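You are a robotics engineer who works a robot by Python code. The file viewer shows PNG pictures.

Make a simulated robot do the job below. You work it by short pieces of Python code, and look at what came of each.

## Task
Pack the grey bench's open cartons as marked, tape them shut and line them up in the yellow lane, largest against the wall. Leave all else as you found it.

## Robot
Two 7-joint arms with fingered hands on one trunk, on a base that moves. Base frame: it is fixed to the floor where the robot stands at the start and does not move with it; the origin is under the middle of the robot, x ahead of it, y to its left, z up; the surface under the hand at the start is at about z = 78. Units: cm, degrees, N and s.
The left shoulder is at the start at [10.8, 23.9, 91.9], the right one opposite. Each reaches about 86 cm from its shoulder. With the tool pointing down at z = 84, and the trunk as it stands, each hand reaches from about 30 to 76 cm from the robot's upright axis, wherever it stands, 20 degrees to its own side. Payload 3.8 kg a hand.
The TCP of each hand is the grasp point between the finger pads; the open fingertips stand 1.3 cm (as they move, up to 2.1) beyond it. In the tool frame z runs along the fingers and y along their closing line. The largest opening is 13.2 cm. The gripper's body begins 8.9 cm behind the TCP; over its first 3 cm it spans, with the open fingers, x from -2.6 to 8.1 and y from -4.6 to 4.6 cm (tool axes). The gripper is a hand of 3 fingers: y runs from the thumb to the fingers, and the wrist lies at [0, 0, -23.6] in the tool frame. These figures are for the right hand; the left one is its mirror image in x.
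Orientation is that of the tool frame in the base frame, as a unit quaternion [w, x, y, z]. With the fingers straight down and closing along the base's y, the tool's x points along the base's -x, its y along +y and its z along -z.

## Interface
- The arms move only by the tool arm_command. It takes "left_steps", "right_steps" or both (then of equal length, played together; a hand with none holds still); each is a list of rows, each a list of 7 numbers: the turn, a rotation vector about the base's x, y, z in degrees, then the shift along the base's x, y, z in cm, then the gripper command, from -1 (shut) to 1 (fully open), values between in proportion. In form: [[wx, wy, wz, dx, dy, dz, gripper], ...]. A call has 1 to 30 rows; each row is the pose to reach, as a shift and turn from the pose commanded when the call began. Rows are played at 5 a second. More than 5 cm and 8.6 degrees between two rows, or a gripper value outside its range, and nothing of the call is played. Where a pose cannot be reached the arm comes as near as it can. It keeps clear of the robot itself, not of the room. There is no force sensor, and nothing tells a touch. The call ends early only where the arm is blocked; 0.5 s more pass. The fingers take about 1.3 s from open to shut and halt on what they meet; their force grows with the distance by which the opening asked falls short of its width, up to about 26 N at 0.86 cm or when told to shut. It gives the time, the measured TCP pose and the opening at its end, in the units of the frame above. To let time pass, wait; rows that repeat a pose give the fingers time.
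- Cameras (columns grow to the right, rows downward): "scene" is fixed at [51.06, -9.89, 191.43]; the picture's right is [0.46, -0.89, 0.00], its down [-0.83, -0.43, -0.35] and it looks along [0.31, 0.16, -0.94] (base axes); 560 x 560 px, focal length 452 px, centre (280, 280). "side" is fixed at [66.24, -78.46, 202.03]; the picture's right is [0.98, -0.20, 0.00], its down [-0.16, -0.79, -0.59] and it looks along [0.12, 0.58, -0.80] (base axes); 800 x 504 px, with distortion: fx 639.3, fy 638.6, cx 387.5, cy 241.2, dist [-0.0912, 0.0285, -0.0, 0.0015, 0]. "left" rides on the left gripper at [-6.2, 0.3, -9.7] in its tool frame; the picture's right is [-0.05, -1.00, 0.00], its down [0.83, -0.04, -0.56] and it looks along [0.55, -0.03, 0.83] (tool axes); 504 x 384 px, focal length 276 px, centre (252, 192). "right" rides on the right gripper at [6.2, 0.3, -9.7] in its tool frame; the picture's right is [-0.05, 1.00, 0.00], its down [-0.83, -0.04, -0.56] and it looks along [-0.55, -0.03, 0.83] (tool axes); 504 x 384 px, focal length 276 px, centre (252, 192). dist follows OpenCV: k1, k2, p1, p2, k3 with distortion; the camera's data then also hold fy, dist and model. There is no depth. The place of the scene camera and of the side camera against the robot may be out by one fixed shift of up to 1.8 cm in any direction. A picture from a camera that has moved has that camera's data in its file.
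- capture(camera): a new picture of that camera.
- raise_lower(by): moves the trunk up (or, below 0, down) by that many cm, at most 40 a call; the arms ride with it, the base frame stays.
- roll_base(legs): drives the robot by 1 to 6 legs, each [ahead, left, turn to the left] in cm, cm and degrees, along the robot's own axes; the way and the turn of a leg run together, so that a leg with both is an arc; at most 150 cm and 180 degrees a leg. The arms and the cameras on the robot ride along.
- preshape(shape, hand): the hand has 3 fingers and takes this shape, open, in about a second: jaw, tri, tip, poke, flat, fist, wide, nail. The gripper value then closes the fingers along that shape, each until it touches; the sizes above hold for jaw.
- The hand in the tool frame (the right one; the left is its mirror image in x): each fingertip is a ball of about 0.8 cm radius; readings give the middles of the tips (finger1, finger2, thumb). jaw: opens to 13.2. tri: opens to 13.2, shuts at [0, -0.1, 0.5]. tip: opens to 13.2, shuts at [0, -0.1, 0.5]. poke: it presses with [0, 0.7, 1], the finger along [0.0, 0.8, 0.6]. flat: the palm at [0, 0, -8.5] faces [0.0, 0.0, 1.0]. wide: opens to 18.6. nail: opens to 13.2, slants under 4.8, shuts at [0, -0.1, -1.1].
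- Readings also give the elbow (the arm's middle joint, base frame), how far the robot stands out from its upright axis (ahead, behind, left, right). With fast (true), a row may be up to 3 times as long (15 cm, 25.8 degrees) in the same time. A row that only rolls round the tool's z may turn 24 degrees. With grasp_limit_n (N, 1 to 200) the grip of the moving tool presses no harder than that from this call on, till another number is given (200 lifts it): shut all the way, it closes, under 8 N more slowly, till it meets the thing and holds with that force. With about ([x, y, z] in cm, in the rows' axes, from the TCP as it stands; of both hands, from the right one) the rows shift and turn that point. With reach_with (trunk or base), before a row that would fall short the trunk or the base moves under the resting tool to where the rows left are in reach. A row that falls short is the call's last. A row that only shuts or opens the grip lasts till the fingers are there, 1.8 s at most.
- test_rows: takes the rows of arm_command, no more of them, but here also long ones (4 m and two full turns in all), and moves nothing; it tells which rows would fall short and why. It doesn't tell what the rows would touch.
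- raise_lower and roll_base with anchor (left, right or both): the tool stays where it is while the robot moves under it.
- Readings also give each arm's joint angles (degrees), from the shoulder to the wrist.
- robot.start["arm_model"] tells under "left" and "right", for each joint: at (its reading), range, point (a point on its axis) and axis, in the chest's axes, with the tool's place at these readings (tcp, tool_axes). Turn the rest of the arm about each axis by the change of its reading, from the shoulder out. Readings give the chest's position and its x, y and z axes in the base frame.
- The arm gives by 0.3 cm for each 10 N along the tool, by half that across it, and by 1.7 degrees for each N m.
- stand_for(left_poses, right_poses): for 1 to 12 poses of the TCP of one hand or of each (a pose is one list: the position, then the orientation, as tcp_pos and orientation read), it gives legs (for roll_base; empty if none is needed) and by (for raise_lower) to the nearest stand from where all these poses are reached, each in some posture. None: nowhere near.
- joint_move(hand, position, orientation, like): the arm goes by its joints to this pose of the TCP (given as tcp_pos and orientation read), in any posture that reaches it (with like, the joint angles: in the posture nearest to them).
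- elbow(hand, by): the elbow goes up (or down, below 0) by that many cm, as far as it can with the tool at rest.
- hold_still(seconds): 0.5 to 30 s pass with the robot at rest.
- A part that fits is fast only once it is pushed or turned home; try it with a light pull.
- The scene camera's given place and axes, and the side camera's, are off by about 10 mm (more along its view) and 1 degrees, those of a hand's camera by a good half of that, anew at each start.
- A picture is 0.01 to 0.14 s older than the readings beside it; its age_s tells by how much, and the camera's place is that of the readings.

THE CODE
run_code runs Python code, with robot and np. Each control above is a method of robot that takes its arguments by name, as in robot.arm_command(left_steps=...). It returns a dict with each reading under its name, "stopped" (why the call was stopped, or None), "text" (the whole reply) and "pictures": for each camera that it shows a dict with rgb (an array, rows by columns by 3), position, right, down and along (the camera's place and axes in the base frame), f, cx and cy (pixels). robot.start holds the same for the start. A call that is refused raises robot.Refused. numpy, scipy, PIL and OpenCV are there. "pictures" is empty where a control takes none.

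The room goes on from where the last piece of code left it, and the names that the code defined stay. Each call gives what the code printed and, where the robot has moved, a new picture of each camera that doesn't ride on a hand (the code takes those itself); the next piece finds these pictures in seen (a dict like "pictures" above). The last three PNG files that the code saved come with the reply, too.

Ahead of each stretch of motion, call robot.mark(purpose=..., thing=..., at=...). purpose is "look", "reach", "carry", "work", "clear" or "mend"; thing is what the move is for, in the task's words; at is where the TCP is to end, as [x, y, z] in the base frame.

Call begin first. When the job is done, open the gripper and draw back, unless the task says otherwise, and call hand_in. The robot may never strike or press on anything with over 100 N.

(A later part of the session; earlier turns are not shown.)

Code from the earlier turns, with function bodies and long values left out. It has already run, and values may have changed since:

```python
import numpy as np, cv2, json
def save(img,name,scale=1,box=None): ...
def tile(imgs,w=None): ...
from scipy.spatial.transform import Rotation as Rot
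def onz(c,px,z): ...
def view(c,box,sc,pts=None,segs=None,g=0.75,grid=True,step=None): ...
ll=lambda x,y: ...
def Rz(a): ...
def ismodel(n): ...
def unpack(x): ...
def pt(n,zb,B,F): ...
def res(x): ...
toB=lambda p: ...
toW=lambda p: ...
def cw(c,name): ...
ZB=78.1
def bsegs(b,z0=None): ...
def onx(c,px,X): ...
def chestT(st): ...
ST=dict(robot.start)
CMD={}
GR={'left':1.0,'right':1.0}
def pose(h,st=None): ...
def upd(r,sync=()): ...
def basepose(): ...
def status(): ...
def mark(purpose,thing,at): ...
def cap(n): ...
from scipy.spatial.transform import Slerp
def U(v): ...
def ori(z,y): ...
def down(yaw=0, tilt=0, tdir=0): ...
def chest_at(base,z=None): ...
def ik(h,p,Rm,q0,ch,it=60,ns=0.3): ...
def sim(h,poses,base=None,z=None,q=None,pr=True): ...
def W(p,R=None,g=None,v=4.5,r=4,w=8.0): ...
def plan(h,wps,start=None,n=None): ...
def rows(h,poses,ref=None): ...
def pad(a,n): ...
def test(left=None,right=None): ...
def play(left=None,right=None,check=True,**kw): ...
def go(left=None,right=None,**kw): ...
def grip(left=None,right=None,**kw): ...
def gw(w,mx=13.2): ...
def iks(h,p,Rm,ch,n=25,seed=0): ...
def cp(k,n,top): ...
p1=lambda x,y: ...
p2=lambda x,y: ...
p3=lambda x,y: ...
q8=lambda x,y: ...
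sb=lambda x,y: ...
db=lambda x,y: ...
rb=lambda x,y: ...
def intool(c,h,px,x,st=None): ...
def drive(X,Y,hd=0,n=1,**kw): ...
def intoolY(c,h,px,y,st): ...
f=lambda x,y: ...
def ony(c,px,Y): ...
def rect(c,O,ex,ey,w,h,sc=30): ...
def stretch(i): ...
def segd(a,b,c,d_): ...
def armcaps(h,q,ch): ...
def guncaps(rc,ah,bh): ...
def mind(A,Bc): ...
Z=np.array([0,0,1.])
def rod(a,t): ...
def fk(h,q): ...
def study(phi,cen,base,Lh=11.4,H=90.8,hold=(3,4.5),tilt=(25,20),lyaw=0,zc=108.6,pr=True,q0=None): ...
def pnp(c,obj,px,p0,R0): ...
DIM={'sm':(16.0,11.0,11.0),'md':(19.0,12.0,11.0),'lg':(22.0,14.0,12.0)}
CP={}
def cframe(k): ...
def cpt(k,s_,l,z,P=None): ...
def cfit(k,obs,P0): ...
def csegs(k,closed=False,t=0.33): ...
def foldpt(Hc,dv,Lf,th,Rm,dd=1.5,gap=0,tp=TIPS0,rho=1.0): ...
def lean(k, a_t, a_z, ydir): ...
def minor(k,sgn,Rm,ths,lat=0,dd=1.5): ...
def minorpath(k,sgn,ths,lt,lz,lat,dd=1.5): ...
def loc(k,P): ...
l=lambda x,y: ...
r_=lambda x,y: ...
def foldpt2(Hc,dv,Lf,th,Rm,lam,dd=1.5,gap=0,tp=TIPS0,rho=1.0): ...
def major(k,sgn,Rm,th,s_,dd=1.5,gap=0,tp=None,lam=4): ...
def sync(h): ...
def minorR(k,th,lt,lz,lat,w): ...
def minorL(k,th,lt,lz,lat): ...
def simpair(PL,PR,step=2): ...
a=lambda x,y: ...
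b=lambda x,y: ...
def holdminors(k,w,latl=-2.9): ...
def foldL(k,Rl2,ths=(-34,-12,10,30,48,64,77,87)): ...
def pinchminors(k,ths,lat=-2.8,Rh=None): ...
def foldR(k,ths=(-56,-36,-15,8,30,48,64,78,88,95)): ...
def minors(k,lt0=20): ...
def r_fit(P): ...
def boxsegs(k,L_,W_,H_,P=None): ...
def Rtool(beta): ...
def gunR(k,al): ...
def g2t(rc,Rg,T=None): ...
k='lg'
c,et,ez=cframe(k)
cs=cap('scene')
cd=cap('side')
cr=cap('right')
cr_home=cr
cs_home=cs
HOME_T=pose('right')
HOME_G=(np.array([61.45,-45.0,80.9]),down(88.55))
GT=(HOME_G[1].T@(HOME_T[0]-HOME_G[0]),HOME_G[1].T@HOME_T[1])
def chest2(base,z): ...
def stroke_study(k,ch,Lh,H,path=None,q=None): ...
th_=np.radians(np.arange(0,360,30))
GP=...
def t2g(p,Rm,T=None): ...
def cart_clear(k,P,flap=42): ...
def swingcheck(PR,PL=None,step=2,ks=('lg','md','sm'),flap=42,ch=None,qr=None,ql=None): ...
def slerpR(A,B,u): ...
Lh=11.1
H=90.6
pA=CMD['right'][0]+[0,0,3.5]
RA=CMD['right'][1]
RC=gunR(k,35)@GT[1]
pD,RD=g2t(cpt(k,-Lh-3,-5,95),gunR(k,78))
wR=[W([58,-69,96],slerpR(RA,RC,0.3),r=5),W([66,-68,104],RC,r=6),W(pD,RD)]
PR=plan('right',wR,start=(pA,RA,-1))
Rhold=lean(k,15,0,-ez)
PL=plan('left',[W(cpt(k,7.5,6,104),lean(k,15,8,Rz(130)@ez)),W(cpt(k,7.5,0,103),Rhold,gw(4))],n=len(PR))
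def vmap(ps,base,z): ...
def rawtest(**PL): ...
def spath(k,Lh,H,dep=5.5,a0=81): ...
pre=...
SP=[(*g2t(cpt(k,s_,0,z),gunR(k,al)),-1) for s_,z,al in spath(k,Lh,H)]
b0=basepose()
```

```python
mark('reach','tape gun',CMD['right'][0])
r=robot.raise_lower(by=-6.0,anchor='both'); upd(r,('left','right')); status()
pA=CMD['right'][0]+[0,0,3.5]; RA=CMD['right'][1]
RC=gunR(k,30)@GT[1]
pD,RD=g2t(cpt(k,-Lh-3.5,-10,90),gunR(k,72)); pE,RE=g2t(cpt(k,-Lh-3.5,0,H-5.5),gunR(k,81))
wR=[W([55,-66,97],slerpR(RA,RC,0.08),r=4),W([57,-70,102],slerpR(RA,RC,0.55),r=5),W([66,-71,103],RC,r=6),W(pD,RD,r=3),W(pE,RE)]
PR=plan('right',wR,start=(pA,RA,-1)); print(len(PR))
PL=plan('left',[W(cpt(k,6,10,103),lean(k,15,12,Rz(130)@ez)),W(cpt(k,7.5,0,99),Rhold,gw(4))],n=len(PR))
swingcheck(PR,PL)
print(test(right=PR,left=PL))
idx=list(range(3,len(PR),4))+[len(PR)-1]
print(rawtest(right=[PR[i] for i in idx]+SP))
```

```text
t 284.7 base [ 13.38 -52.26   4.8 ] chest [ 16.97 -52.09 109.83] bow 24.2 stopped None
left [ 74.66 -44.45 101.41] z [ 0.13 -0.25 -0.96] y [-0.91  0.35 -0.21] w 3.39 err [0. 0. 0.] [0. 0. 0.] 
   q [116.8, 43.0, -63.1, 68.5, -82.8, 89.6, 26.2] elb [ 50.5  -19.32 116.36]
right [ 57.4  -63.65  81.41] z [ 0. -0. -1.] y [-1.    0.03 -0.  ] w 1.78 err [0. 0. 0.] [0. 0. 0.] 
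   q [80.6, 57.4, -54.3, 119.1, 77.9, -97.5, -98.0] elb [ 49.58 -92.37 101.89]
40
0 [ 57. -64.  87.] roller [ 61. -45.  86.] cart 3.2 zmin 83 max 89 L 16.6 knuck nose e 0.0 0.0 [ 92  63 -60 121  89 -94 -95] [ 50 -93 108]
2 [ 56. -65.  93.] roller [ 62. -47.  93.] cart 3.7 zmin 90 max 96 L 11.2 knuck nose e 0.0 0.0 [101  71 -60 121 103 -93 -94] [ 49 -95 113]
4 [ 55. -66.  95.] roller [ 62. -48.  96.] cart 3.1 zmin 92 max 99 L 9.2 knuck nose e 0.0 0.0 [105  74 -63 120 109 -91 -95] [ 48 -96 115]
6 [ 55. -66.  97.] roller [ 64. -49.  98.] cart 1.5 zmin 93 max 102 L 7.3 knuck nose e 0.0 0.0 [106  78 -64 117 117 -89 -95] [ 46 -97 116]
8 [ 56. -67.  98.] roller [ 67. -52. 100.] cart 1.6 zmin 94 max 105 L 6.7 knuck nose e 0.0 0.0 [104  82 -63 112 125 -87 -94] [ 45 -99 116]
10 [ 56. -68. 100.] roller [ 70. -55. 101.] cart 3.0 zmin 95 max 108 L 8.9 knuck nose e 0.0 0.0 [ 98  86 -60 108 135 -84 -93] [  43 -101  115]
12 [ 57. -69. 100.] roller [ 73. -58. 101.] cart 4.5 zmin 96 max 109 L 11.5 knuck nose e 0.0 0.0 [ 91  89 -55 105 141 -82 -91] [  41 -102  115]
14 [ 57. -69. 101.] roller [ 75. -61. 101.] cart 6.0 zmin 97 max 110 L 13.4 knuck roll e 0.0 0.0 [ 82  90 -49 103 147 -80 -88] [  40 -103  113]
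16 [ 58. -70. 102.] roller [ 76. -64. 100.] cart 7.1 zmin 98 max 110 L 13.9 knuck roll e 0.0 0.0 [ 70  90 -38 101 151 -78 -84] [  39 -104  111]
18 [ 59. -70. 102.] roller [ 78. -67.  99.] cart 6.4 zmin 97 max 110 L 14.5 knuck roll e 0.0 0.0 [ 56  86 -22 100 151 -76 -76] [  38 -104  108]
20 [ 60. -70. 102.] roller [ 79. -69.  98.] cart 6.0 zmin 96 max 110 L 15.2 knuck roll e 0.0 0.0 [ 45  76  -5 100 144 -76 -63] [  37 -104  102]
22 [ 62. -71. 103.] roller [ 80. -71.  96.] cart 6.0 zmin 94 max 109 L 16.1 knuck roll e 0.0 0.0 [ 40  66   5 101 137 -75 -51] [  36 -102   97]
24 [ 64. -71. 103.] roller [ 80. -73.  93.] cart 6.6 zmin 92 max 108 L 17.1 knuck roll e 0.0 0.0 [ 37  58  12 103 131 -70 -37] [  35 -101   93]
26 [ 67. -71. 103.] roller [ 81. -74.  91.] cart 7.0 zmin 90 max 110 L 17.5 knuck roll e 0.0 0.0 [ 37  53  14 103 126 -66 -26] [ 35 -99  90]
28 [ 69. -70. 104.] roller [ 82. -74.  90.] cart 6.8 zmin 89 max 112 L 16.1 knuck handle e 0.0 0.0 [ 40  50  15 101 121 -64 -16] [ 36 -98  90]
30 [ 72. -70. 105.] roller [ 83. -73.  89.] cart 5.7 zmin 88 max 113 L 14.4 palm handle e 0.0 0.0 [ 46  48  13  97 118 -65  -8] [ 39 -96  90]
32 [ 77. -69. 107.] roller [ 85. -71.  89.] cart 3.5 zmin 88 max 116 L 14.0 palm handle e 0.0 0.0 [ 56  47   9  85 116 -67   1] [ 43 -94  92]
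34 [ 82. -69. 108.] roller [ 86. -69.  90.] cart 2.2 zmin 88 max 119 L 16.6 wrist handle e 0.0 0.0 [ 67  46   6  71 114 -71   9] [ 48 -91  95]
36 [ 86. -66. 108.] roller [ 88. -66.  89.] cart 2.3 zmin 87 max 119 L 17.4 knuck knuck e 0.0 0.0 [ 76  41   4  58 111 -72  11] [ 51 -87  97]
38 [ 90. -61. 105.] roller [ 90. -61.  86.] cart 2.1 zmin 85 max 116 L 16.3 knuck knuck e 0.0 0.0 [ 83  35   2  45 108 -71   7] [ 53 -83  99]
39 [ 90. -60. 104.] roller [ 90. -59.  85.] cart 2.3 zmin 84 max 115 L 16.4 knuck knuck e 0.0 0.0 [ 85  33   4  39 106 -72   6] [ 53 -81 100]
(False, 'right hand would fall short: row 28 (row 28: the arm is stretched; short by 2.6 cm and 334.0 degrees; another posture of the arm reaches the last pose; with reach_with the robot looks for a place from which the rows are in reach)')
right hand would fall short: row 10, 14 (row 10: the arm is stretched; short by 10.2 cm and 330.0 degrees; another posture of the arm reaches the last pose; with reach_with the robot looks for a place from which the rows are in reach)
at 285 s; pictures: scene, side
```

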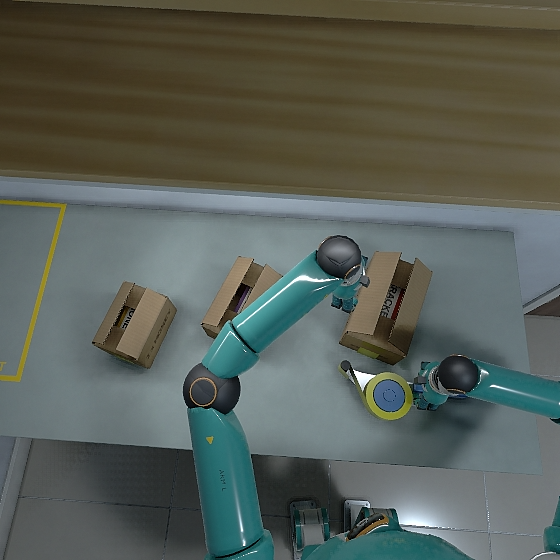

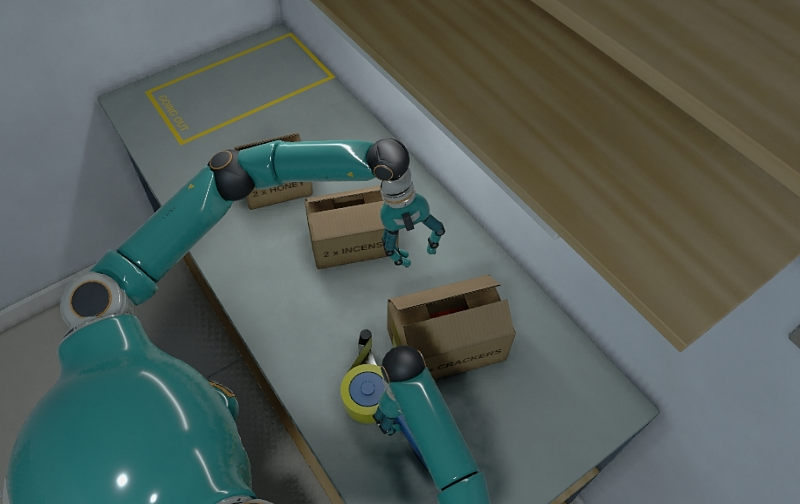

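```python
rows_old=rows
def rows(h,poses):
    out=np.array(rows_old(h,poses)); prev=np.zeros(3)
    for r_ in out:
        v=r_[:3].copy(); n=np.linalg.norm(v)
        if n>90:
            v2=v-360*v/n
            if np.linalg.norm(v2-prev)<np.linalg.norm(v-prev): r_[:3]=v2
        prev=r_[:3].copy()
    return out.tolist()
print(test(right=PR,left=PL))
print(rawtest(right=[PR[i] for i in idx]+SP))
```

```text
(True, 'every row is in reach')
every row is in reach
at 285 s; pictures: scene, side
```

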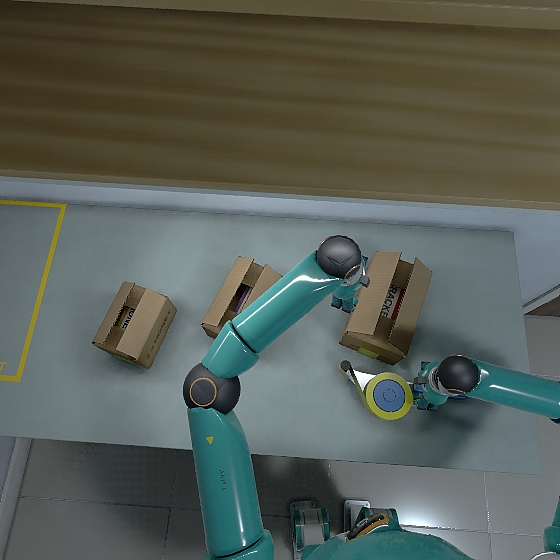

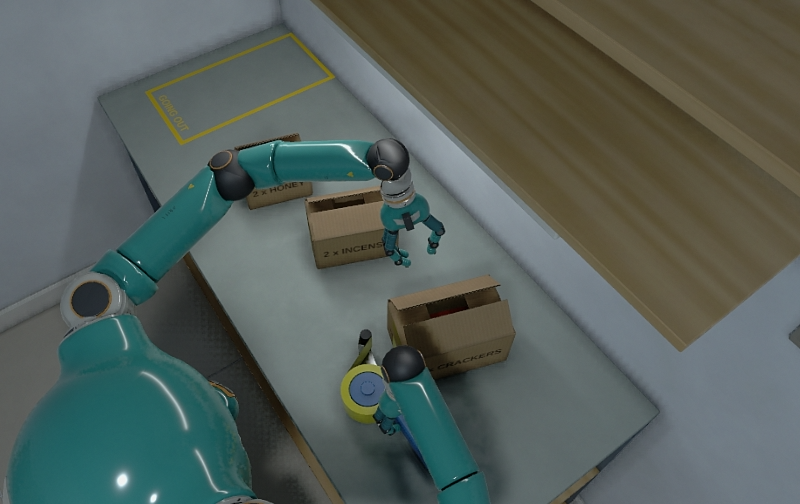

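```python
mark('carry','tape gun',pA)
go(right=[W(pA,RA,-1,v=1.5)])
cr=cap('right'); cs=cap('scene'); cd=cap('side'); cl=cap('left'); status(); print(ST['right_fingertips'])
save(tile([view(cr_home,(0,0,504,384),1.5),view(cr,(0,0,504,384),1.5)]),'a.png')
save(view(cl,(0,0,504,384),2),'b.png')
```

```text
t 285.9 base [ 13.38 -52.26   4.8 ] chest [ 16.97 -52.08 109.84] bow 24.2 stopped None
left [ 74.6 -44.5 101.3] z [ 0.12 -0.25 -0.96] y [-0.91  0.35 -0.21] w 3.39 err [-0.06 -0.05 -0.11] [ 0.06  0.15 -0.02] 
   q [116.7, 43.0, -63.1, 68.5, -82.8, 89.6, 26.2] elb [ 50.33 -19.21 115.74]
right [ 57.54 -63.77  84.73] z [ 0.   -0.01 -1.  ] y [-1.    0.03 -0.  ] w 1.79 err [ 0.14 -0.11 -0.18] [-0.45 -0.15 -0.09] 
   q [83.9, 58.3, -51.9, 120.0, 82.3, -100.7, -96.9] elb [ 49.91 -92.29 103.62]
[[1.29, 1.58, 0.49], [-1.16, 1.63, 0.61], [-0.06, -1.7, 0.29]]
at 286 s; pictures: scene, side, a.png, b.png
```

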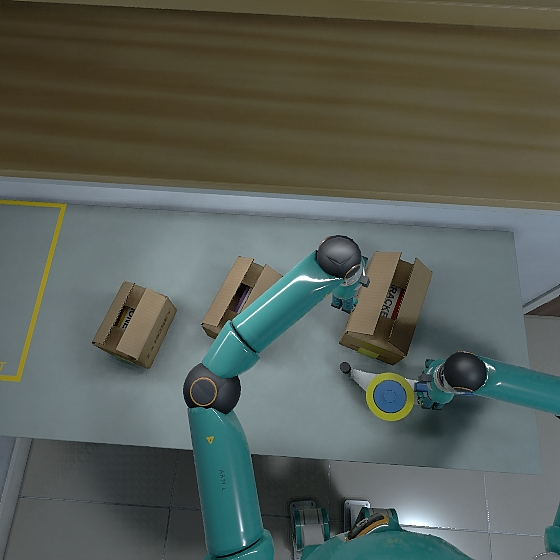

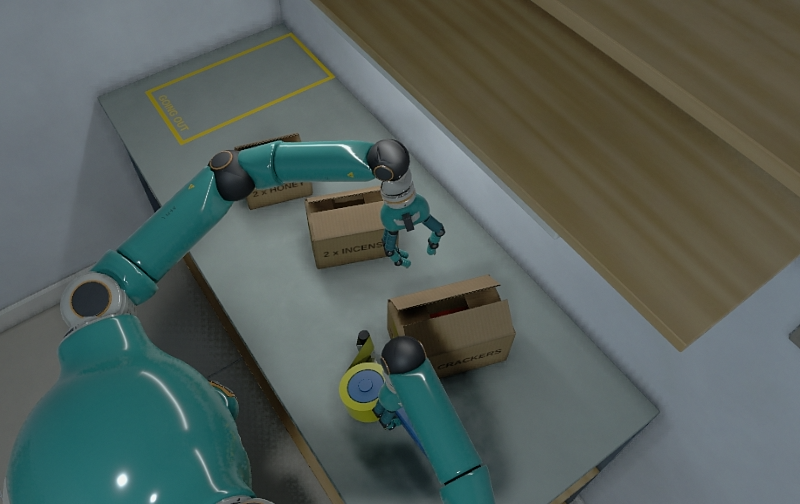

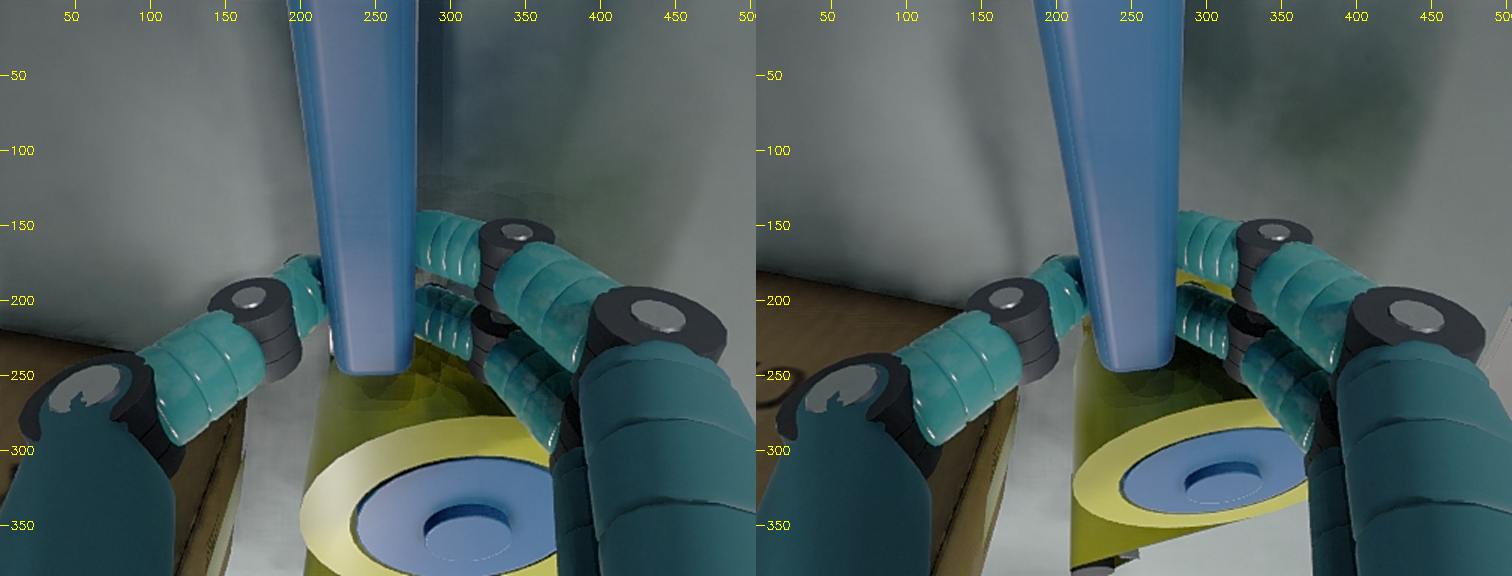

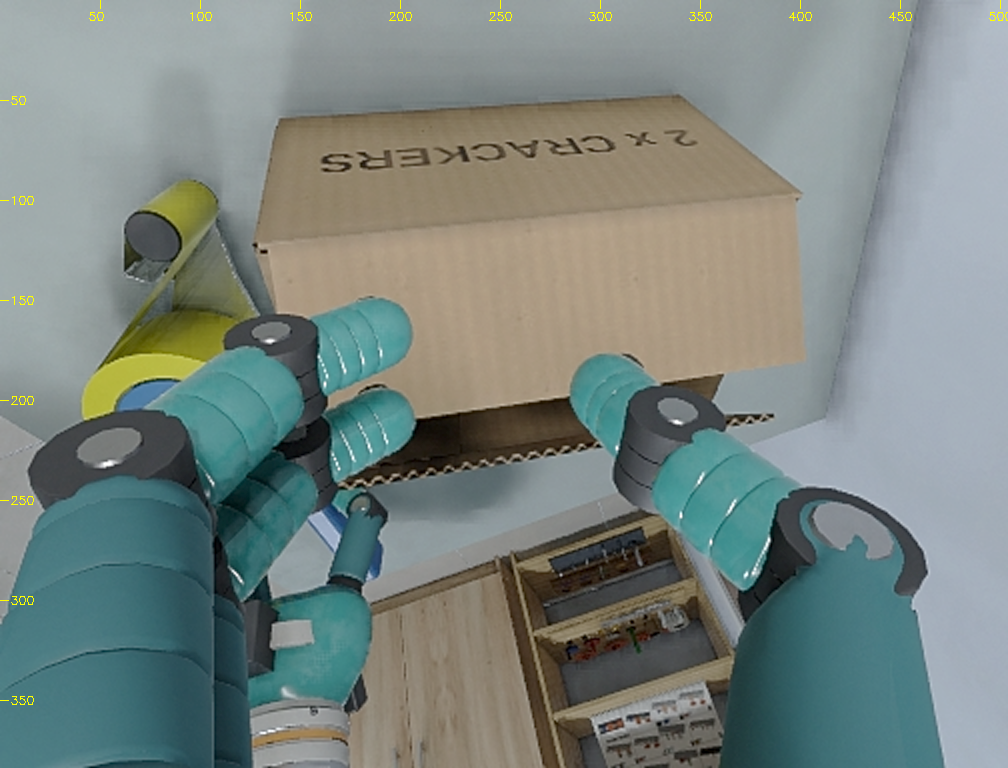

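```python
tt=np.radians(np.arange(0,360,10))
GLOW=np.array([[r*np.cos(t),r*np.sin(t),n] for r,n in((0.9,2.8),(1.2,2.45),(1.2,-2.5)) for t in tt]+[[18.3,1.9,2.8],[18.3,7.5,2.8]])
def capclear(caps,ks=('lg','md','sm')):
    out=[]
    for nm,a,b,r in caps:
        P=a+(b-a)*np.linspace(0,1,7)[:,None]
        out.append((round(min(min(cart_clear(k_,P) for k_ in ks),(P[:,2]-ZB).min() if P[:,0].max()>37 else 99)-r,1),nm))
    return min(out)
def pivot_path(Rend,u1,dxy=(0,0),n=12,z0=ZB):
    out=[]
    for u in np.linspace(0,u1,n+1)[1:]:
        Rg=slerpR(HOME_G[1],Rend,u); rc=HOME_G[0]+np.r_[dxy,0]*(u/u1); rc[2]=z0-(GLOW@Rg.T)[:,2].min()
        out.append((*g2t(rc,Rg),-1))
    return out
ch=chestT(ST); M,pc=ch; torso=[('torso',pc+M@[0,-5,-3],pc+M@[0,5,-3],15),('belly',pc+M@[0,-3,-15],pc+M@[0,3,-15],14)]
for al in (35,55,75):
    print('al',al,np.degrees(Rot.from_matrix(gunR(k,al)@HOME_G[1].T).magnitude()))
    q=np.array(ST['right_joint angles']); PP=pivot_path(gunR(k,al),0.7,n=10)
    for p,Rm,g in PP:
        q,e,el=ik('right',p,Rm,q,ch,it=30); rc,Rg=t2g(p,Rm); caps=armcaps('right',q,ch)
        print('  ',np.round(p),'tilt %.0f'%np.degrees(np.arccos(-Rm[2,2])),'e %.1f'%e,np.round(q).astype(int),np.round(el).astype(int),'gun %.1f'%cart_clear(k,rc+GP@Rg.T),capclear(caps),*mind(torso,caps[1:]+guncaps(rc,Rg[:,0],Rg[:,1])))
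    print(rawtest(right=PP))
```

```text
al 35 153.34660757896336
   [ 55. -63.  81.] tilt 8 e 0.0 [ 82  61 -58 120  86 -90 -91] [ 49 -94 104] gun 4.2 (np.float64(5.2), 'palm') 22.4 torso fore
   [ 53. -62.  82.] tilt 16 e 0.0 [ 81  64 -58 121  93 -83 -86] [ 48 -95 104] gun 4.0 (np.float64(5.3), 'knuck') 22.0 torso palm
   [ 50. -61.  82.] tilt 23 e 0.0 [ 79  66 -58 123  97 -77 -81] [ 47 -96 104] gun 3.8 (np.float64(4.7), 'knuck') 20.7 torso palm
   [ 48. -59.  82.] tilt 31 e 0.0 [ 75  66 -57 124 101 -71 -75] [ 46 -97 103] gun 3.7 (np.float64(4.0), 'knuck') 19.6 torso palm
   [ 47. -57.  82.] tilt 38 e 0.0 [ 70  67 -55 125 103 -65 -70] [ 45 -98 101] gun 3.5 (np.float64(3.2), 'knuck') 18.6 torso palm
   [ 45. -55.  81.] tilt 46 e 0.0 [ 65  66 -54 127 103 -58 -65] [ 44 -98  99] gun 3.5 (np.float64(2.4), 'knuck') 15.8 belly handle
   [ 44. -53.  82.] tilt 53 e 0.0 [ 60  64 -53 128 103 -51 -60] [ 43 -98  97] gun 3.4 (np.float64(1.7), 'knuck') 13.4 belly handle
   [ 43. -51.  83.] tilt 59 e 0.0 [ 56  63 -51 130 102 -44 -54] [ 41 -98  96] gun 3.4 (np.float64(2.1), 'knuck') 11.2 belly handle
   [ 43. -49.  84.] tilt 66 e 0.0 [ 52  61 -50 131  99 -37 -45] [ 40 -98  94] gun 3.5 (np.float64(2.9), 'knuck') 9.7 belly handle
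   [ 43. -47.  86.] tilt 72 e 0.0 [ 50  58 -50 133  94 -30 -35] [ 40 -98  93] gun 3.6 (np.float64(3.9), 'knuck') 8.9 belly handle
every row is in reach
al 55 167.26322685413012
   [ 55. -63.  82.] tilt 8 e 0.0 [ 83  61 -58 119  88 -90 -90] [ 49 -93 104] gun 4.3 (np.float64(5.0), 'palm') 22.5 torso fore
   [ 52. -62.  82.] tilt 17 e 0.0 [ 83  63 -60 120  95 -85 -84] [ 49 -94 104] gun 4.0 (np.float64(5.2), 'knuck') 21.9 torso palm
   [ 50. -60.  82.] tilt 25 e 0.0 [ 81  64 -60 120 101 -79 -78] [ 48 -95 104] gun 3.7 (np.float64(4.6), 'knuck') 20.8 torso palm
   [ 48. -58.  82.] tilt 33 e 0.0 [ 77  64 -59 121 105 -73 -73] [ 47 -96 103] gun 3.5 (np.float64(3.8), 'knuck') 19.8 torso knuck
   [ 46. -57.  83.] tilt 41 e 0.0 [ 74  64 -57 122 109 -68 -67] [ 47 -96 101] gun 3.4 (np.float64(3.9), 'knuck') 16.8 belly handle
   [ 45. -54.  84.] tilt 48 e 0.0 [ 69  64 -54 123 112 -62 -60] [ 46 -97 100] gun 3.3 (np.float64(4.2), 'knuck') 13.4 belly handle
   [ 44. -52.  85.] tilt 56 e 0.0 [ 65  63 -51 124 114 -56 -54] [ 44 -97  98] gun 3.3 (np.float64(4.9), 'knuck') 10.8 belly handle
   [ 44. -50.  87.] tilt 63 e 0.0 [ 61  62 -48 126 114 -50 -46] [ 43 -97  97] gun 3.3 (np.float64(5.9), 'knuck') 9.3 belly handle
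   [ 45. -48.  88.] tilt 69 e 0.0 [ 57  60 -46 128 113 -43 -38] [ 42 -97  95] gun 3.3 (np.float64(7.0), 'knuck') 8.4 torso handle
   [ 45. -46.  90.] tilt 75 e 0.0 [ 54  58 -44 130 110 -36 -28] [ 42 -97  94] gun 3.5 (np.float64(8.4), 'knuck') 7.7 torso handle
every row is in reach
al 75 178.62117505216727
   [ 60. -64.  82.] tilt 9 e 0.0 [  88   61  -64  121   73  -92 -104] [ 50 -92 106] gun 1.1 (np.float64(3.2), 'knuck') 21.4 torso fore
   [ 63. -64.  83.] tilt 18 e 0.0 [  94   62  -71  122   66  -87 -109] [ 51 -92 108] gun 0.0 (np.float64(2.1), 'knuck') 20.6 torso fore
   [ 65. -63.  84.] tilt 26 e 0.0 [  99   63  -77  124   58  -84 -114] [ 51 -92 110] gun 0.0 (np.float64(0.7), 'knuck') 19.7 torso fore
   [ 68. -62.  86.] tilt 35 e 0.0 [ 102   63  -82  126   49  -80 -118] [ 51 -92 111] gun 0.0 (np.float64(-0.7), 'knuck') 18.9 torso fore
   [ 69. -61.  87.] tilt 43 e 0.0 [ 105   64  -86  127   40  -77 -122] [ 51 -92 112] gun 0.0 (np.float64(-0.6), 'knuck') 18.1 torso fore
   [ 71. -59.  89.] tilt 51 e 0.0 [ 107   64  -91  128   30  -74 -125] [ 51 -91 113] gun 0.0 (np.float64(-0.4), 'knuck') 17.5 torso fore
   [ 71. -57.  91.] tilt 59 e 0.0 [ 109   64  -95  130   20  -70 -128] [ 51 -91 114] gun 0.0 (np.float64(-0.4), 'knuck') 17.0 torso fore
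   [ 71. -55.  93.] tilt 66 e 0.0 [ 111   64  -99  130    9  -66 -131] [ 51 -91 114] gun 0.0 (np.float64(-0.5), 'knuck') 16.7 torso fore
   [ 71. -53.  94.] tilt 72 e 0.0 [ 113   64 -103  131   -2  -62 -133] [ 51 -91 115] gun 0.0 (np.float64(-0.4), 'knuck') 16.6 torso fore
   [ 70. -51.  96.] tilt 78 e 0.0 [ 114   64 -106  131  -13  -58 -134] [ 51 -91 115] gun 0.0 (np.float64(-0.2), 'knuck') 16.7 torso fore
every row is in reach
at 286 s; pictures: scene, side
```

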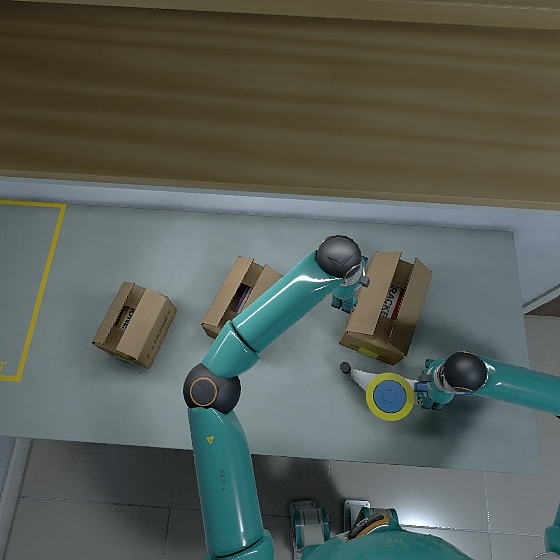

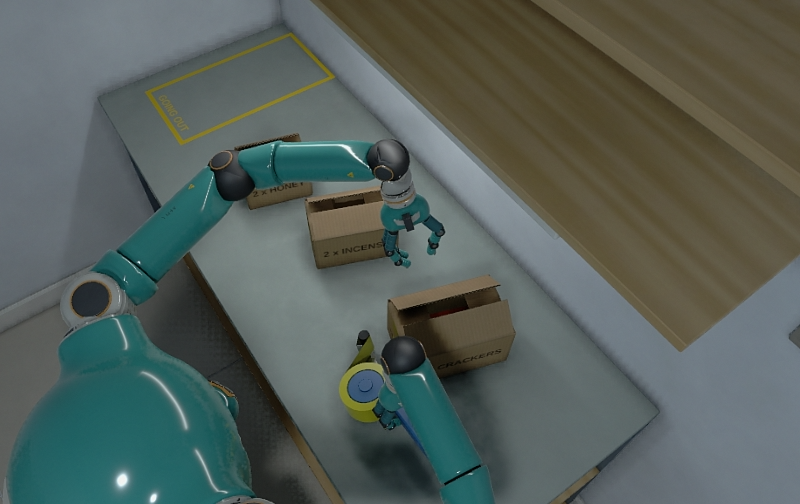

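```python
def eul(psi,th,ro):
    h=Rz(psi)@HOME_G[1][:,0]; b0=Rz(psi)@HOME_G[1][:,1]; th,ro=np.radians([th,ro])
    a=np.cos(th)*h+np.sin(th)*Z; up=-np.sin(th)*h+np.cos(th)*Z; b=np.cos(ro)*b0+np.sin(ro)*up
    return np.stack([a,b,np.cross(a,b)],1)
def pivot2(E1,n=14,z0=ZB,dxy=(0,0)):
    out=[]
    for u in np.linspace(0,1,n+1)[1:]:
        Rg=eul(E1[0]*u,E1[1]*u,E1[2]*u); rc=HOME_G[0]+np.r_[dxy,0]*u; rc[2]=z0-(GLOW@Rg.T)[:,2].min()
        out.append((*g2t(rc,Rg),-1))
    return out
def fullcheck(PR,PL=None,step=2,ch=None,qr=None,ql=None,flap=42):
    ch=ch or chestT(ST); M,pc=ch; torso=[('torso',pc+M@[0,-5,-3],pc+M@[0,5,-3],15),('belly',pc+M@[0,-3,-15],pc+M@[0,3,-15],14)]
    ql=ST['left_joint angles'] if ql is None else ql; qr=ST['right_joint angles'] if qr is None else qr
    PL=pad(PL or [(*CMD['left'],GR['left'])],len(PR)); PR=pad(PR,len(PL))
    for i in list(range(0,len(PR)-1,step))+[len(PR)-1]:
        ql,e1,_=ik('left',*PL[i][:2],ql,ch,it=25); qr=np.array(qr,float); qr[3]=max(qr[3],20); qr,e2,el=ik('right',*PR[i][:2],qr,ch,it=30)
        rc,Rg=t2g(*PR[i][:2]); P=rc+GP@Rg.T; caps=armcaps('right',qr,ch); G=guncaps(rc,Rg[:,0],Rg[:,1])
        print(i,np.round(PR[i][0]),'rol',np.round(rc),'tilt %.0f'%np.degrees(np.arccos(-Rg[2,2])),'gun-cart %.1f'%min(cart_clear(k_,P,flap) for k_ in CP),'top %.0f'%P[:,2].max(),'arm',*capclear(caps),'L',*mind(armcaps('left',ql,ch),caps+G),'T',*mind(torso,caps[1:]+G)[::2],'e %.1f %.1f'%(e1,e2),np.round(qr).astype(int))
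    return qr,ql
E1=(-68,48,48)
PP=pivot2(E1,n=16)
print([round(np.degrees(Rot.from_matrix(a[1]@b[1].T).magnitude()),1) for a,b in zip(PP[:-1],PP[1:])])
wR=[W(*g2t(np.array([61.5,-47,92]),eul(-92,50,78)),r=4),W(*g2t(cpt(k,10,-3,99),gunR(k,52)),r=4),W(*g2t(cpt(k,-Lh-3,-4,98),gunR(k,70)),r=4),W(*g2t(cpt(k,-Lh-3.5,0,H-5.5),gunR(k,81)))]
P2=plan('right',wR,start=PP[-1])
PL1=plan('left',[W(cpt(k,5,15,101),lean(k,12,15,Rz(130)@ez))],n=16)
fullcheck(PP+P2,PL1)
print(rawtest(right=(PP+P2)[1::2]))
```

```text
[np.float64(6.2), np.float64(6.3), np.float64(6.4), np.float64(6.5), np.float64(6.6), np.float64(6.7), np.float64(6.8), np.float64(6.9), np.float64(6.9), np.float64(7.0), np.float64(7.1), np.float64(7.2), np.float64(7.3), np.float64(7.3), np.float64(7.4)]
0 [ 56. -63.  83.] rol [ 61. -45.  81.] tilt 4 gun-cart 3.9 top 85 arm 4.1 palm L 17.6 knuck fore T 21.8 fore e 0.0 0.0 [ 91  59 -65 119  86 -94 -90]
2 [ 54. -62.  85.] rol [ 61. -45.  81.] tilt 13 gun-cart 4.3 top 88 arm 4.7 palm L 15.5 knuck fore T 21.3 palm e 0.0 0.0 [101  57 -73 115  98 -94 -79]
4 [ 52. -60.  87.] rol [ 61. -45.  81.] tilt 21 gun-cart 4.0 top 91 arm 5.6 palm L 13.5 knuck fore T 19.9 knuck e 0.0 0.0 [109  54 -79 110 111 -93 -71]
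6 [ 50. -58.  89.] rol [ 61. -45.  81.] tilt 29 gun-cart 3.7 top 94 arm 6.6 knuck L 11.8 knuck fore T 16.9 handle e 0.0 0.0 [112  51 -82 104 122 -93 -64]
8 [ 49. -55.  91.] rol [ 61. -45.  81.] tilt 37 gun-cart 3.4 top 97 arm 7.3 palm L 10.7 knuck fore T 13.2 handle e 0.0 0.0 [112  49 -81  99 131 -93 -57]
10 [ 49. -53.  93.] rol [ 61. -45.  81.] tilt 45 gun-cart 3.2 top 100 arm 7.5 wrist L 10.4 knuck fore T 10.9 handle e 0.0 0.0 [108  47 -77  94 137 -92 -48]
12 [ 49. -50.  94.] rol [ 61. -45.  81.] tilt 53 gun-cart 3.0 top 102 arm 6.6 wrist L 11.3 knuck fore T 10.4 handle e 0.0 0.0 [102  46 -69  91 140 -91 -37]
14 [ 50. -48.  96.] rol [ 61. -45.  80.] tilt 60 gun-cart 3.0 top 105 arm 5.8 wrist L 13.1 knuck wrist T 11.3 handle e 0.0 0.0 [ 94  45 -60  90 139 -87 -26]
16 [ 51. -47.  97.] rol [ 62. -45.  81.] tilt 65 gun-cart 2.9 top 106 arm 6.7 palm L 13.0 knuck roll T 12.1 handle e 0.0 0.0 [ 87  46 -50  93 137 -82 -17]
18 [ 51. -47. 101.] rol [ 62. -46.  85.] tilt 70 gun-cart 2.5 top 110 arm 10.6 palm L 10.1 knuck roll T 12.2 handle e 0.0 0.0 [ 79  49 -39 104 132 -71  -6]
20 [ 52. -46. 104.] rol [ 62. -46.  88.] tilt 75 gun-cart 2.6 top 114 arm 13.4 knuck L 8.1 knuck roll T 13.0 handle e 0.0 0.0 [ 72  52 -30 115 126 -58   5]
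22 [ 53. -47. 108.] rol [ 62. -48.  92.] tilt 82 gun-cart 2.3 top 118 arm 15.2 upper L 6.9 knuck roll T 15.0 handle e 0.0 0.0 [ 68  58 -25 127 115 -41  22]
24 [ 55. -49. 112.] rol [ 64. -50.  95.] tilt 86 gun-cart 0.5 top 121 arm 18.6 upper L 7.3 knuck roll T 18.1 cam e 0.0 0.0 [ 67  67 -24 133 103 -27  40]
26 [ 58. -52. 116.] rol [ 67. -54.  99.] tilt 90 gun-cart 1.7 top 125 arm 22.5 knuck L 9.5 knuck roll T 20.6 palm e 0.0 0.0 [ 68  77 -23 135  86 -18  64]
28 [ 65. -55. 116.] rol [ 72. -57.  99.] tilt 90 gun-cart 1.7 top 126 arm 20.4 upper L 10.6 knuck roll T 26.8 fore e 0.0 0.0 [ 66  72 -19 121 110 -26  40]
30 [ 73. -58. 116.] rol [ 79. -59.  98.] tilt 90 gun-cart 1.4 top 127 arm 17.2 upper L 14.0 knuck roll T 29.9 fore e 0.0 0.0 [ 69  61 -13 102 117 -41  29]
32 [ 81. -61. 117.] rol [ 85. -61.  98.] tilt 90 gun-cart 1.2 top 127 arm 17.4 upper L 19.0 knuck roll T 29.0 fore e 0.0 0.0 [ 77  53 -10  80 118 -55  22]
34 [ 86. -62. 114.] rol [ 89. -62.  95.] tilt 90 gun-cart 1.9 top 125 arm 17.9 upper L 21.3 knuck roll T 27.7 fore e 0.0 0.0 [ 83  45  -8  60 116 -64  15]
36 [ 90. -60. 106.] rol [ 90. -60.  87.] tilt 90 gun-cart 2.2 top 117 arm 11.6 knuck L 21.7 knuck roll T 26.3 fore e 0.0 0.0 [ 84  37  -5  46 114 -67   8]
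37 [ 90. -60. 104.] rol [ 90. -59.  85.] tilt 90 gun-cart 2.3 top 115 arm 9.1 knuck L 21.8 knuck handle T 25.7 fore e 0.0 0.0 [ 85  35  -2  39 111 -70   5]
every row is in reach
at 286 s; pictures: scene, side
```

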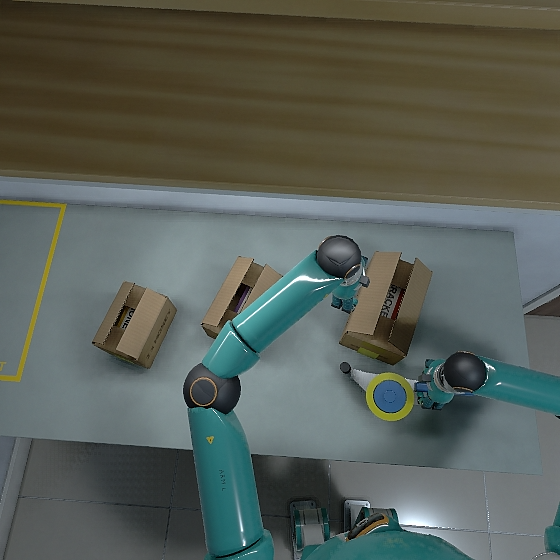

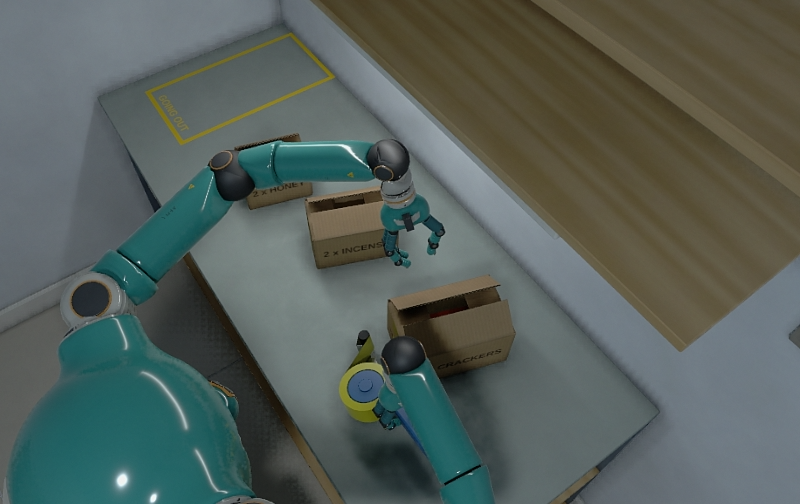

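```python
mark('mend','tape gun',[57.4,-63.68,81.0])
go(right=[W([57.45,-63.7,80.95],HOME_T[1],-1,v=1.5)])
cr=cap('right'); status(); crA=cr
P2=plan('right',[W(*g2t(np.array([60.5,-46,90]),eul(-90,52,72)),v=3)],start=PP[-1])
mark('carry','tape gun',P2[-1][0])
PL1=plan('left',[W(cpt(k,5,15,101),lean(k,12,15,Rz(130)@ez))],n=16)
play(right=PP+P2,left=PL1)
cr=cap('right'); cs=cap('scene'); cd=cap('side'); cl=cap('left'); status(); print(ST['right_fingertips'])
save(tile([view(crA,(0,0,504,384),1.5),view(cr,(0,0,504,384),1.5)]),'a.png')
save(view(cl,(0,0,504,384),2),'b.png')
```

```text
t 287.1 base [ 13.38 -52.26   4.8 ] chest [ 16.81 -52.09 109.72] bow 24.1 stopped None
left [ 74.68 -44.39 101.38] z [ 0.12 -0.25 -0.96] y [-0.91  0.35 -0.21] w 3.39 err [ 0.02  0.06 -0.03] [ 0.06  0.15 -0.02] 
   q [116.6, 43.0, -63.2, 68.5, -82.8, 89.5, 26.2] elb [ 50.33 -19.21 115.74]
right [ 57.49 -63.72  81.37] z [ 0.    0.01 -1.  ] y [-1.    0.03 -0.  ] w 1.86 err [ 0.04 -0.02  0.42] [ 0.69 -0.24  0.  ] 
   q [79.9, 57.7, -53.8, 119.0, 77.6, -96.7, -98.7] elb [ 49.22 -92.59 101.69]
t 292.2 base [ 13.38 -52.26   4.8 ] chest [ 17.07 -51.98 109.64] bow 24.3 stopped None
left [ 76.29 -38.47 100.76] z [ 0.11 -0.31 -0.95] y [-0.93 -0.36  0.01] w 3.39 err [ 0.15  0.17 -0.24] [-0.1  -0.09 -0.08] 
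   q [114.1, 48.9, -62.5, 65.8, -79.2, 88.8, 61.4] elb [ 49.36 -16.11 115.12]
right [ 51.59 -45.08 106.8 ] z [-0.22  0.96 -0.19] y [0.76 0.29 0.58] w 1.84 err [-0.16  0.03 -0.18] [-0.3   0.45 -0.37] 
   q [80.2, 65.1, -43.4, 123.8, 133.1, -34.7, 8.6] elb [ 47.83 -95.81 104.37]
[[1.19, 1.6, 0.5], [-1.25, 1.38, 0.38], [0.04, -1.72, 0.4]]
at 292 s; pictures: scene, side, a.png, b.png
```

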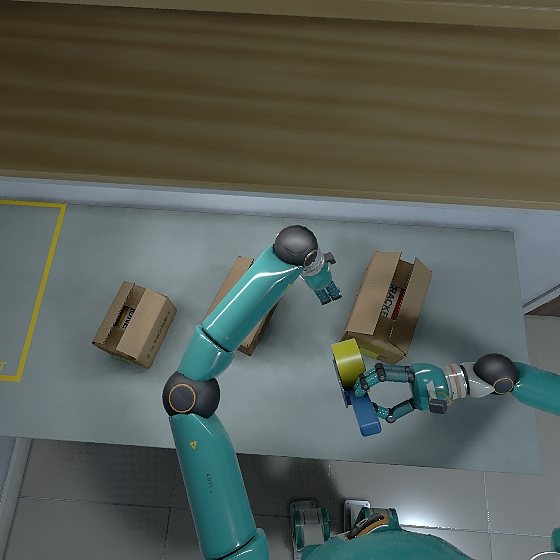

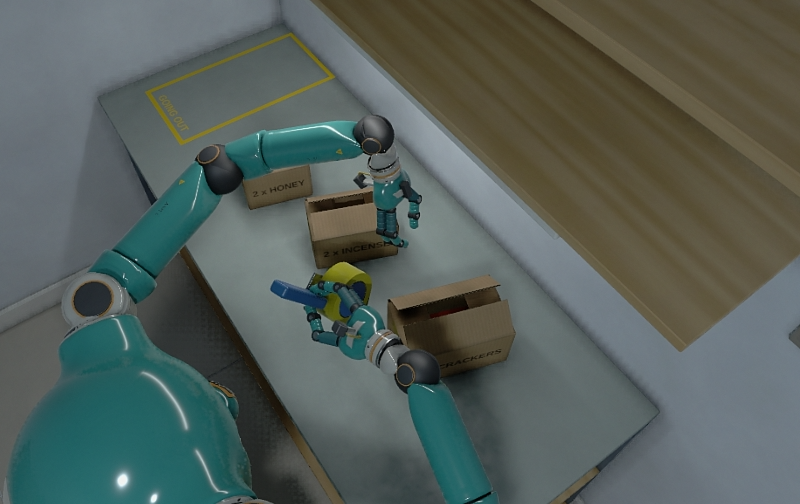

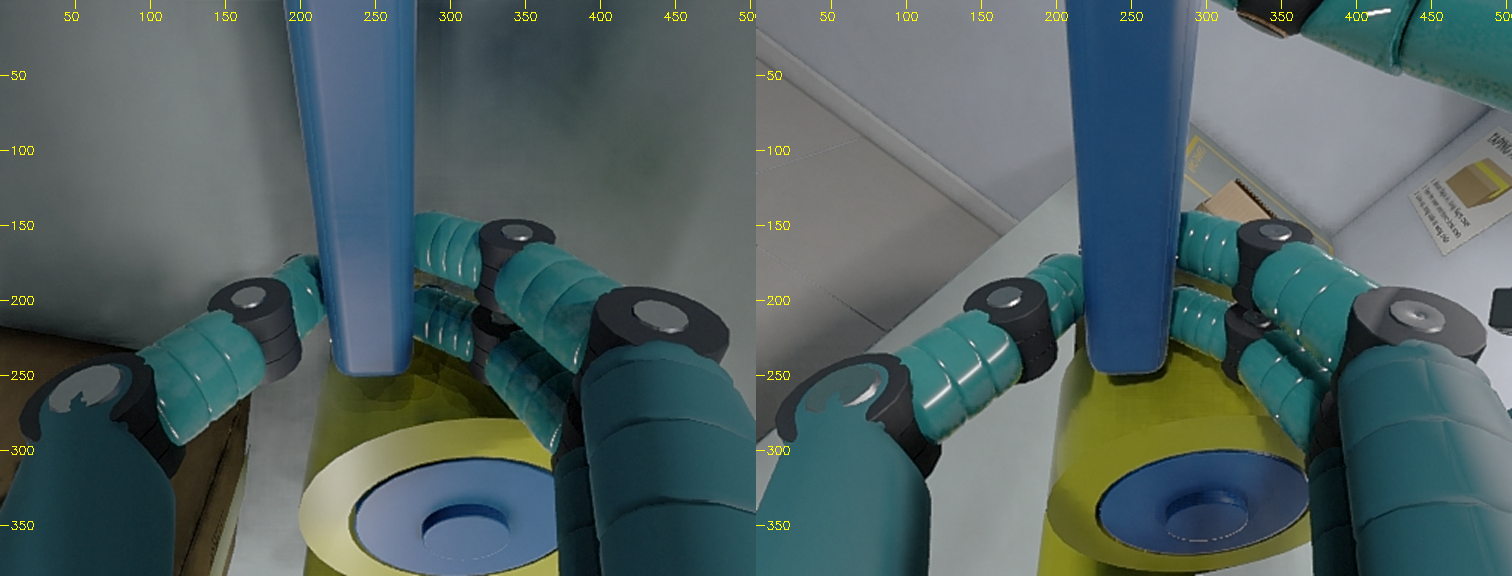

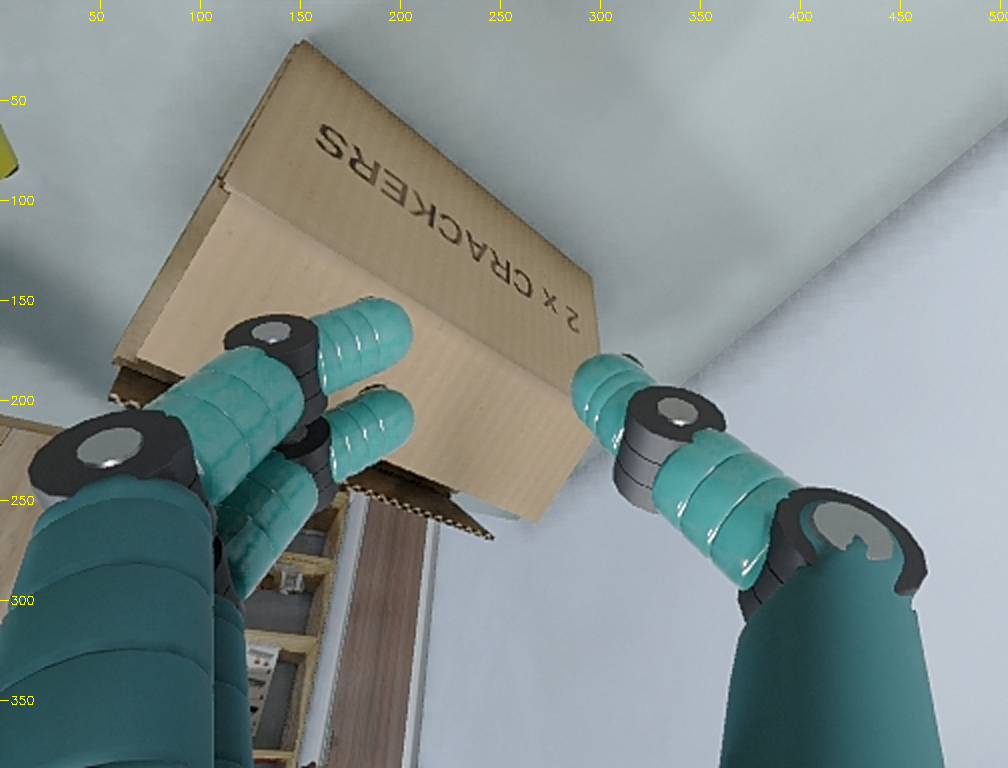

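```python
save(view(cr,(425,100,504,180),12,grid=False),'a.png')
cr1=cr
print([np.round(onx(cr,p,103),1) for p in((434,148),(460,170),(503,113))])
```

```text
[array([103. ,  45.5,  98.4]), array([103. ,  26.4, 101.4]), array([103. ,  38.4, 117.2])]
at 292 s; pictures: a.png
```

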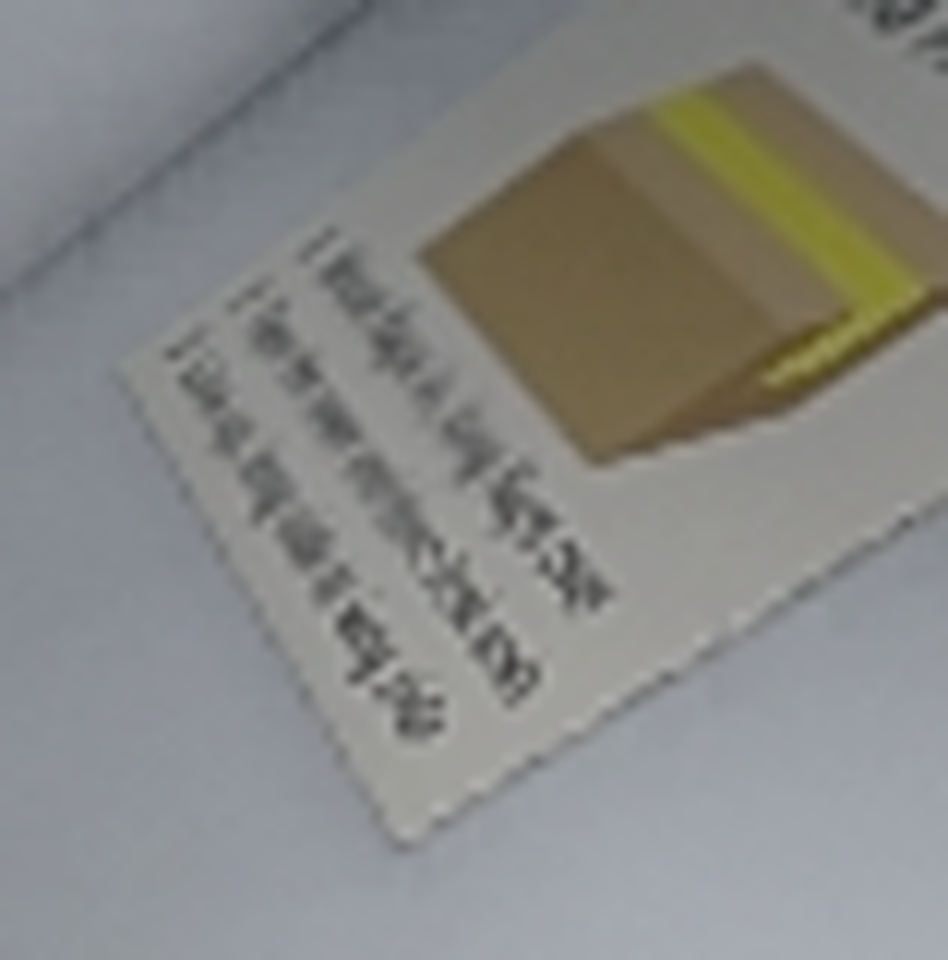

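```python
ims=[cap('right') for _ in range(4)]
avg=dict(cr); avg['rgb']=np.mean([c_['rgb'].astype(float) for c_ in ims+[cr]],0).astype(np.uint8)
print([np.round(onx(cr,p,103),1) for p in((434.3,130.5),(458,170.5),(503,141))])
im=rect(avg,[103,56,124],[0,-1,0],[0,0,-1],36,30,sc=32)
im=cv2.normalize(im,None,0,255,cv2.NORM_MINMAX)
save(im,'a.png'); save(view(ims[-1],(0,0,504,384),2),'b.png')
```

```text
[array([103. ,  56. , 101.1]), array([103. ,  26.7, 101. ]), array([103. ,  27. , 112.7])]
at 292 s; pictures: a.png, b.png
```

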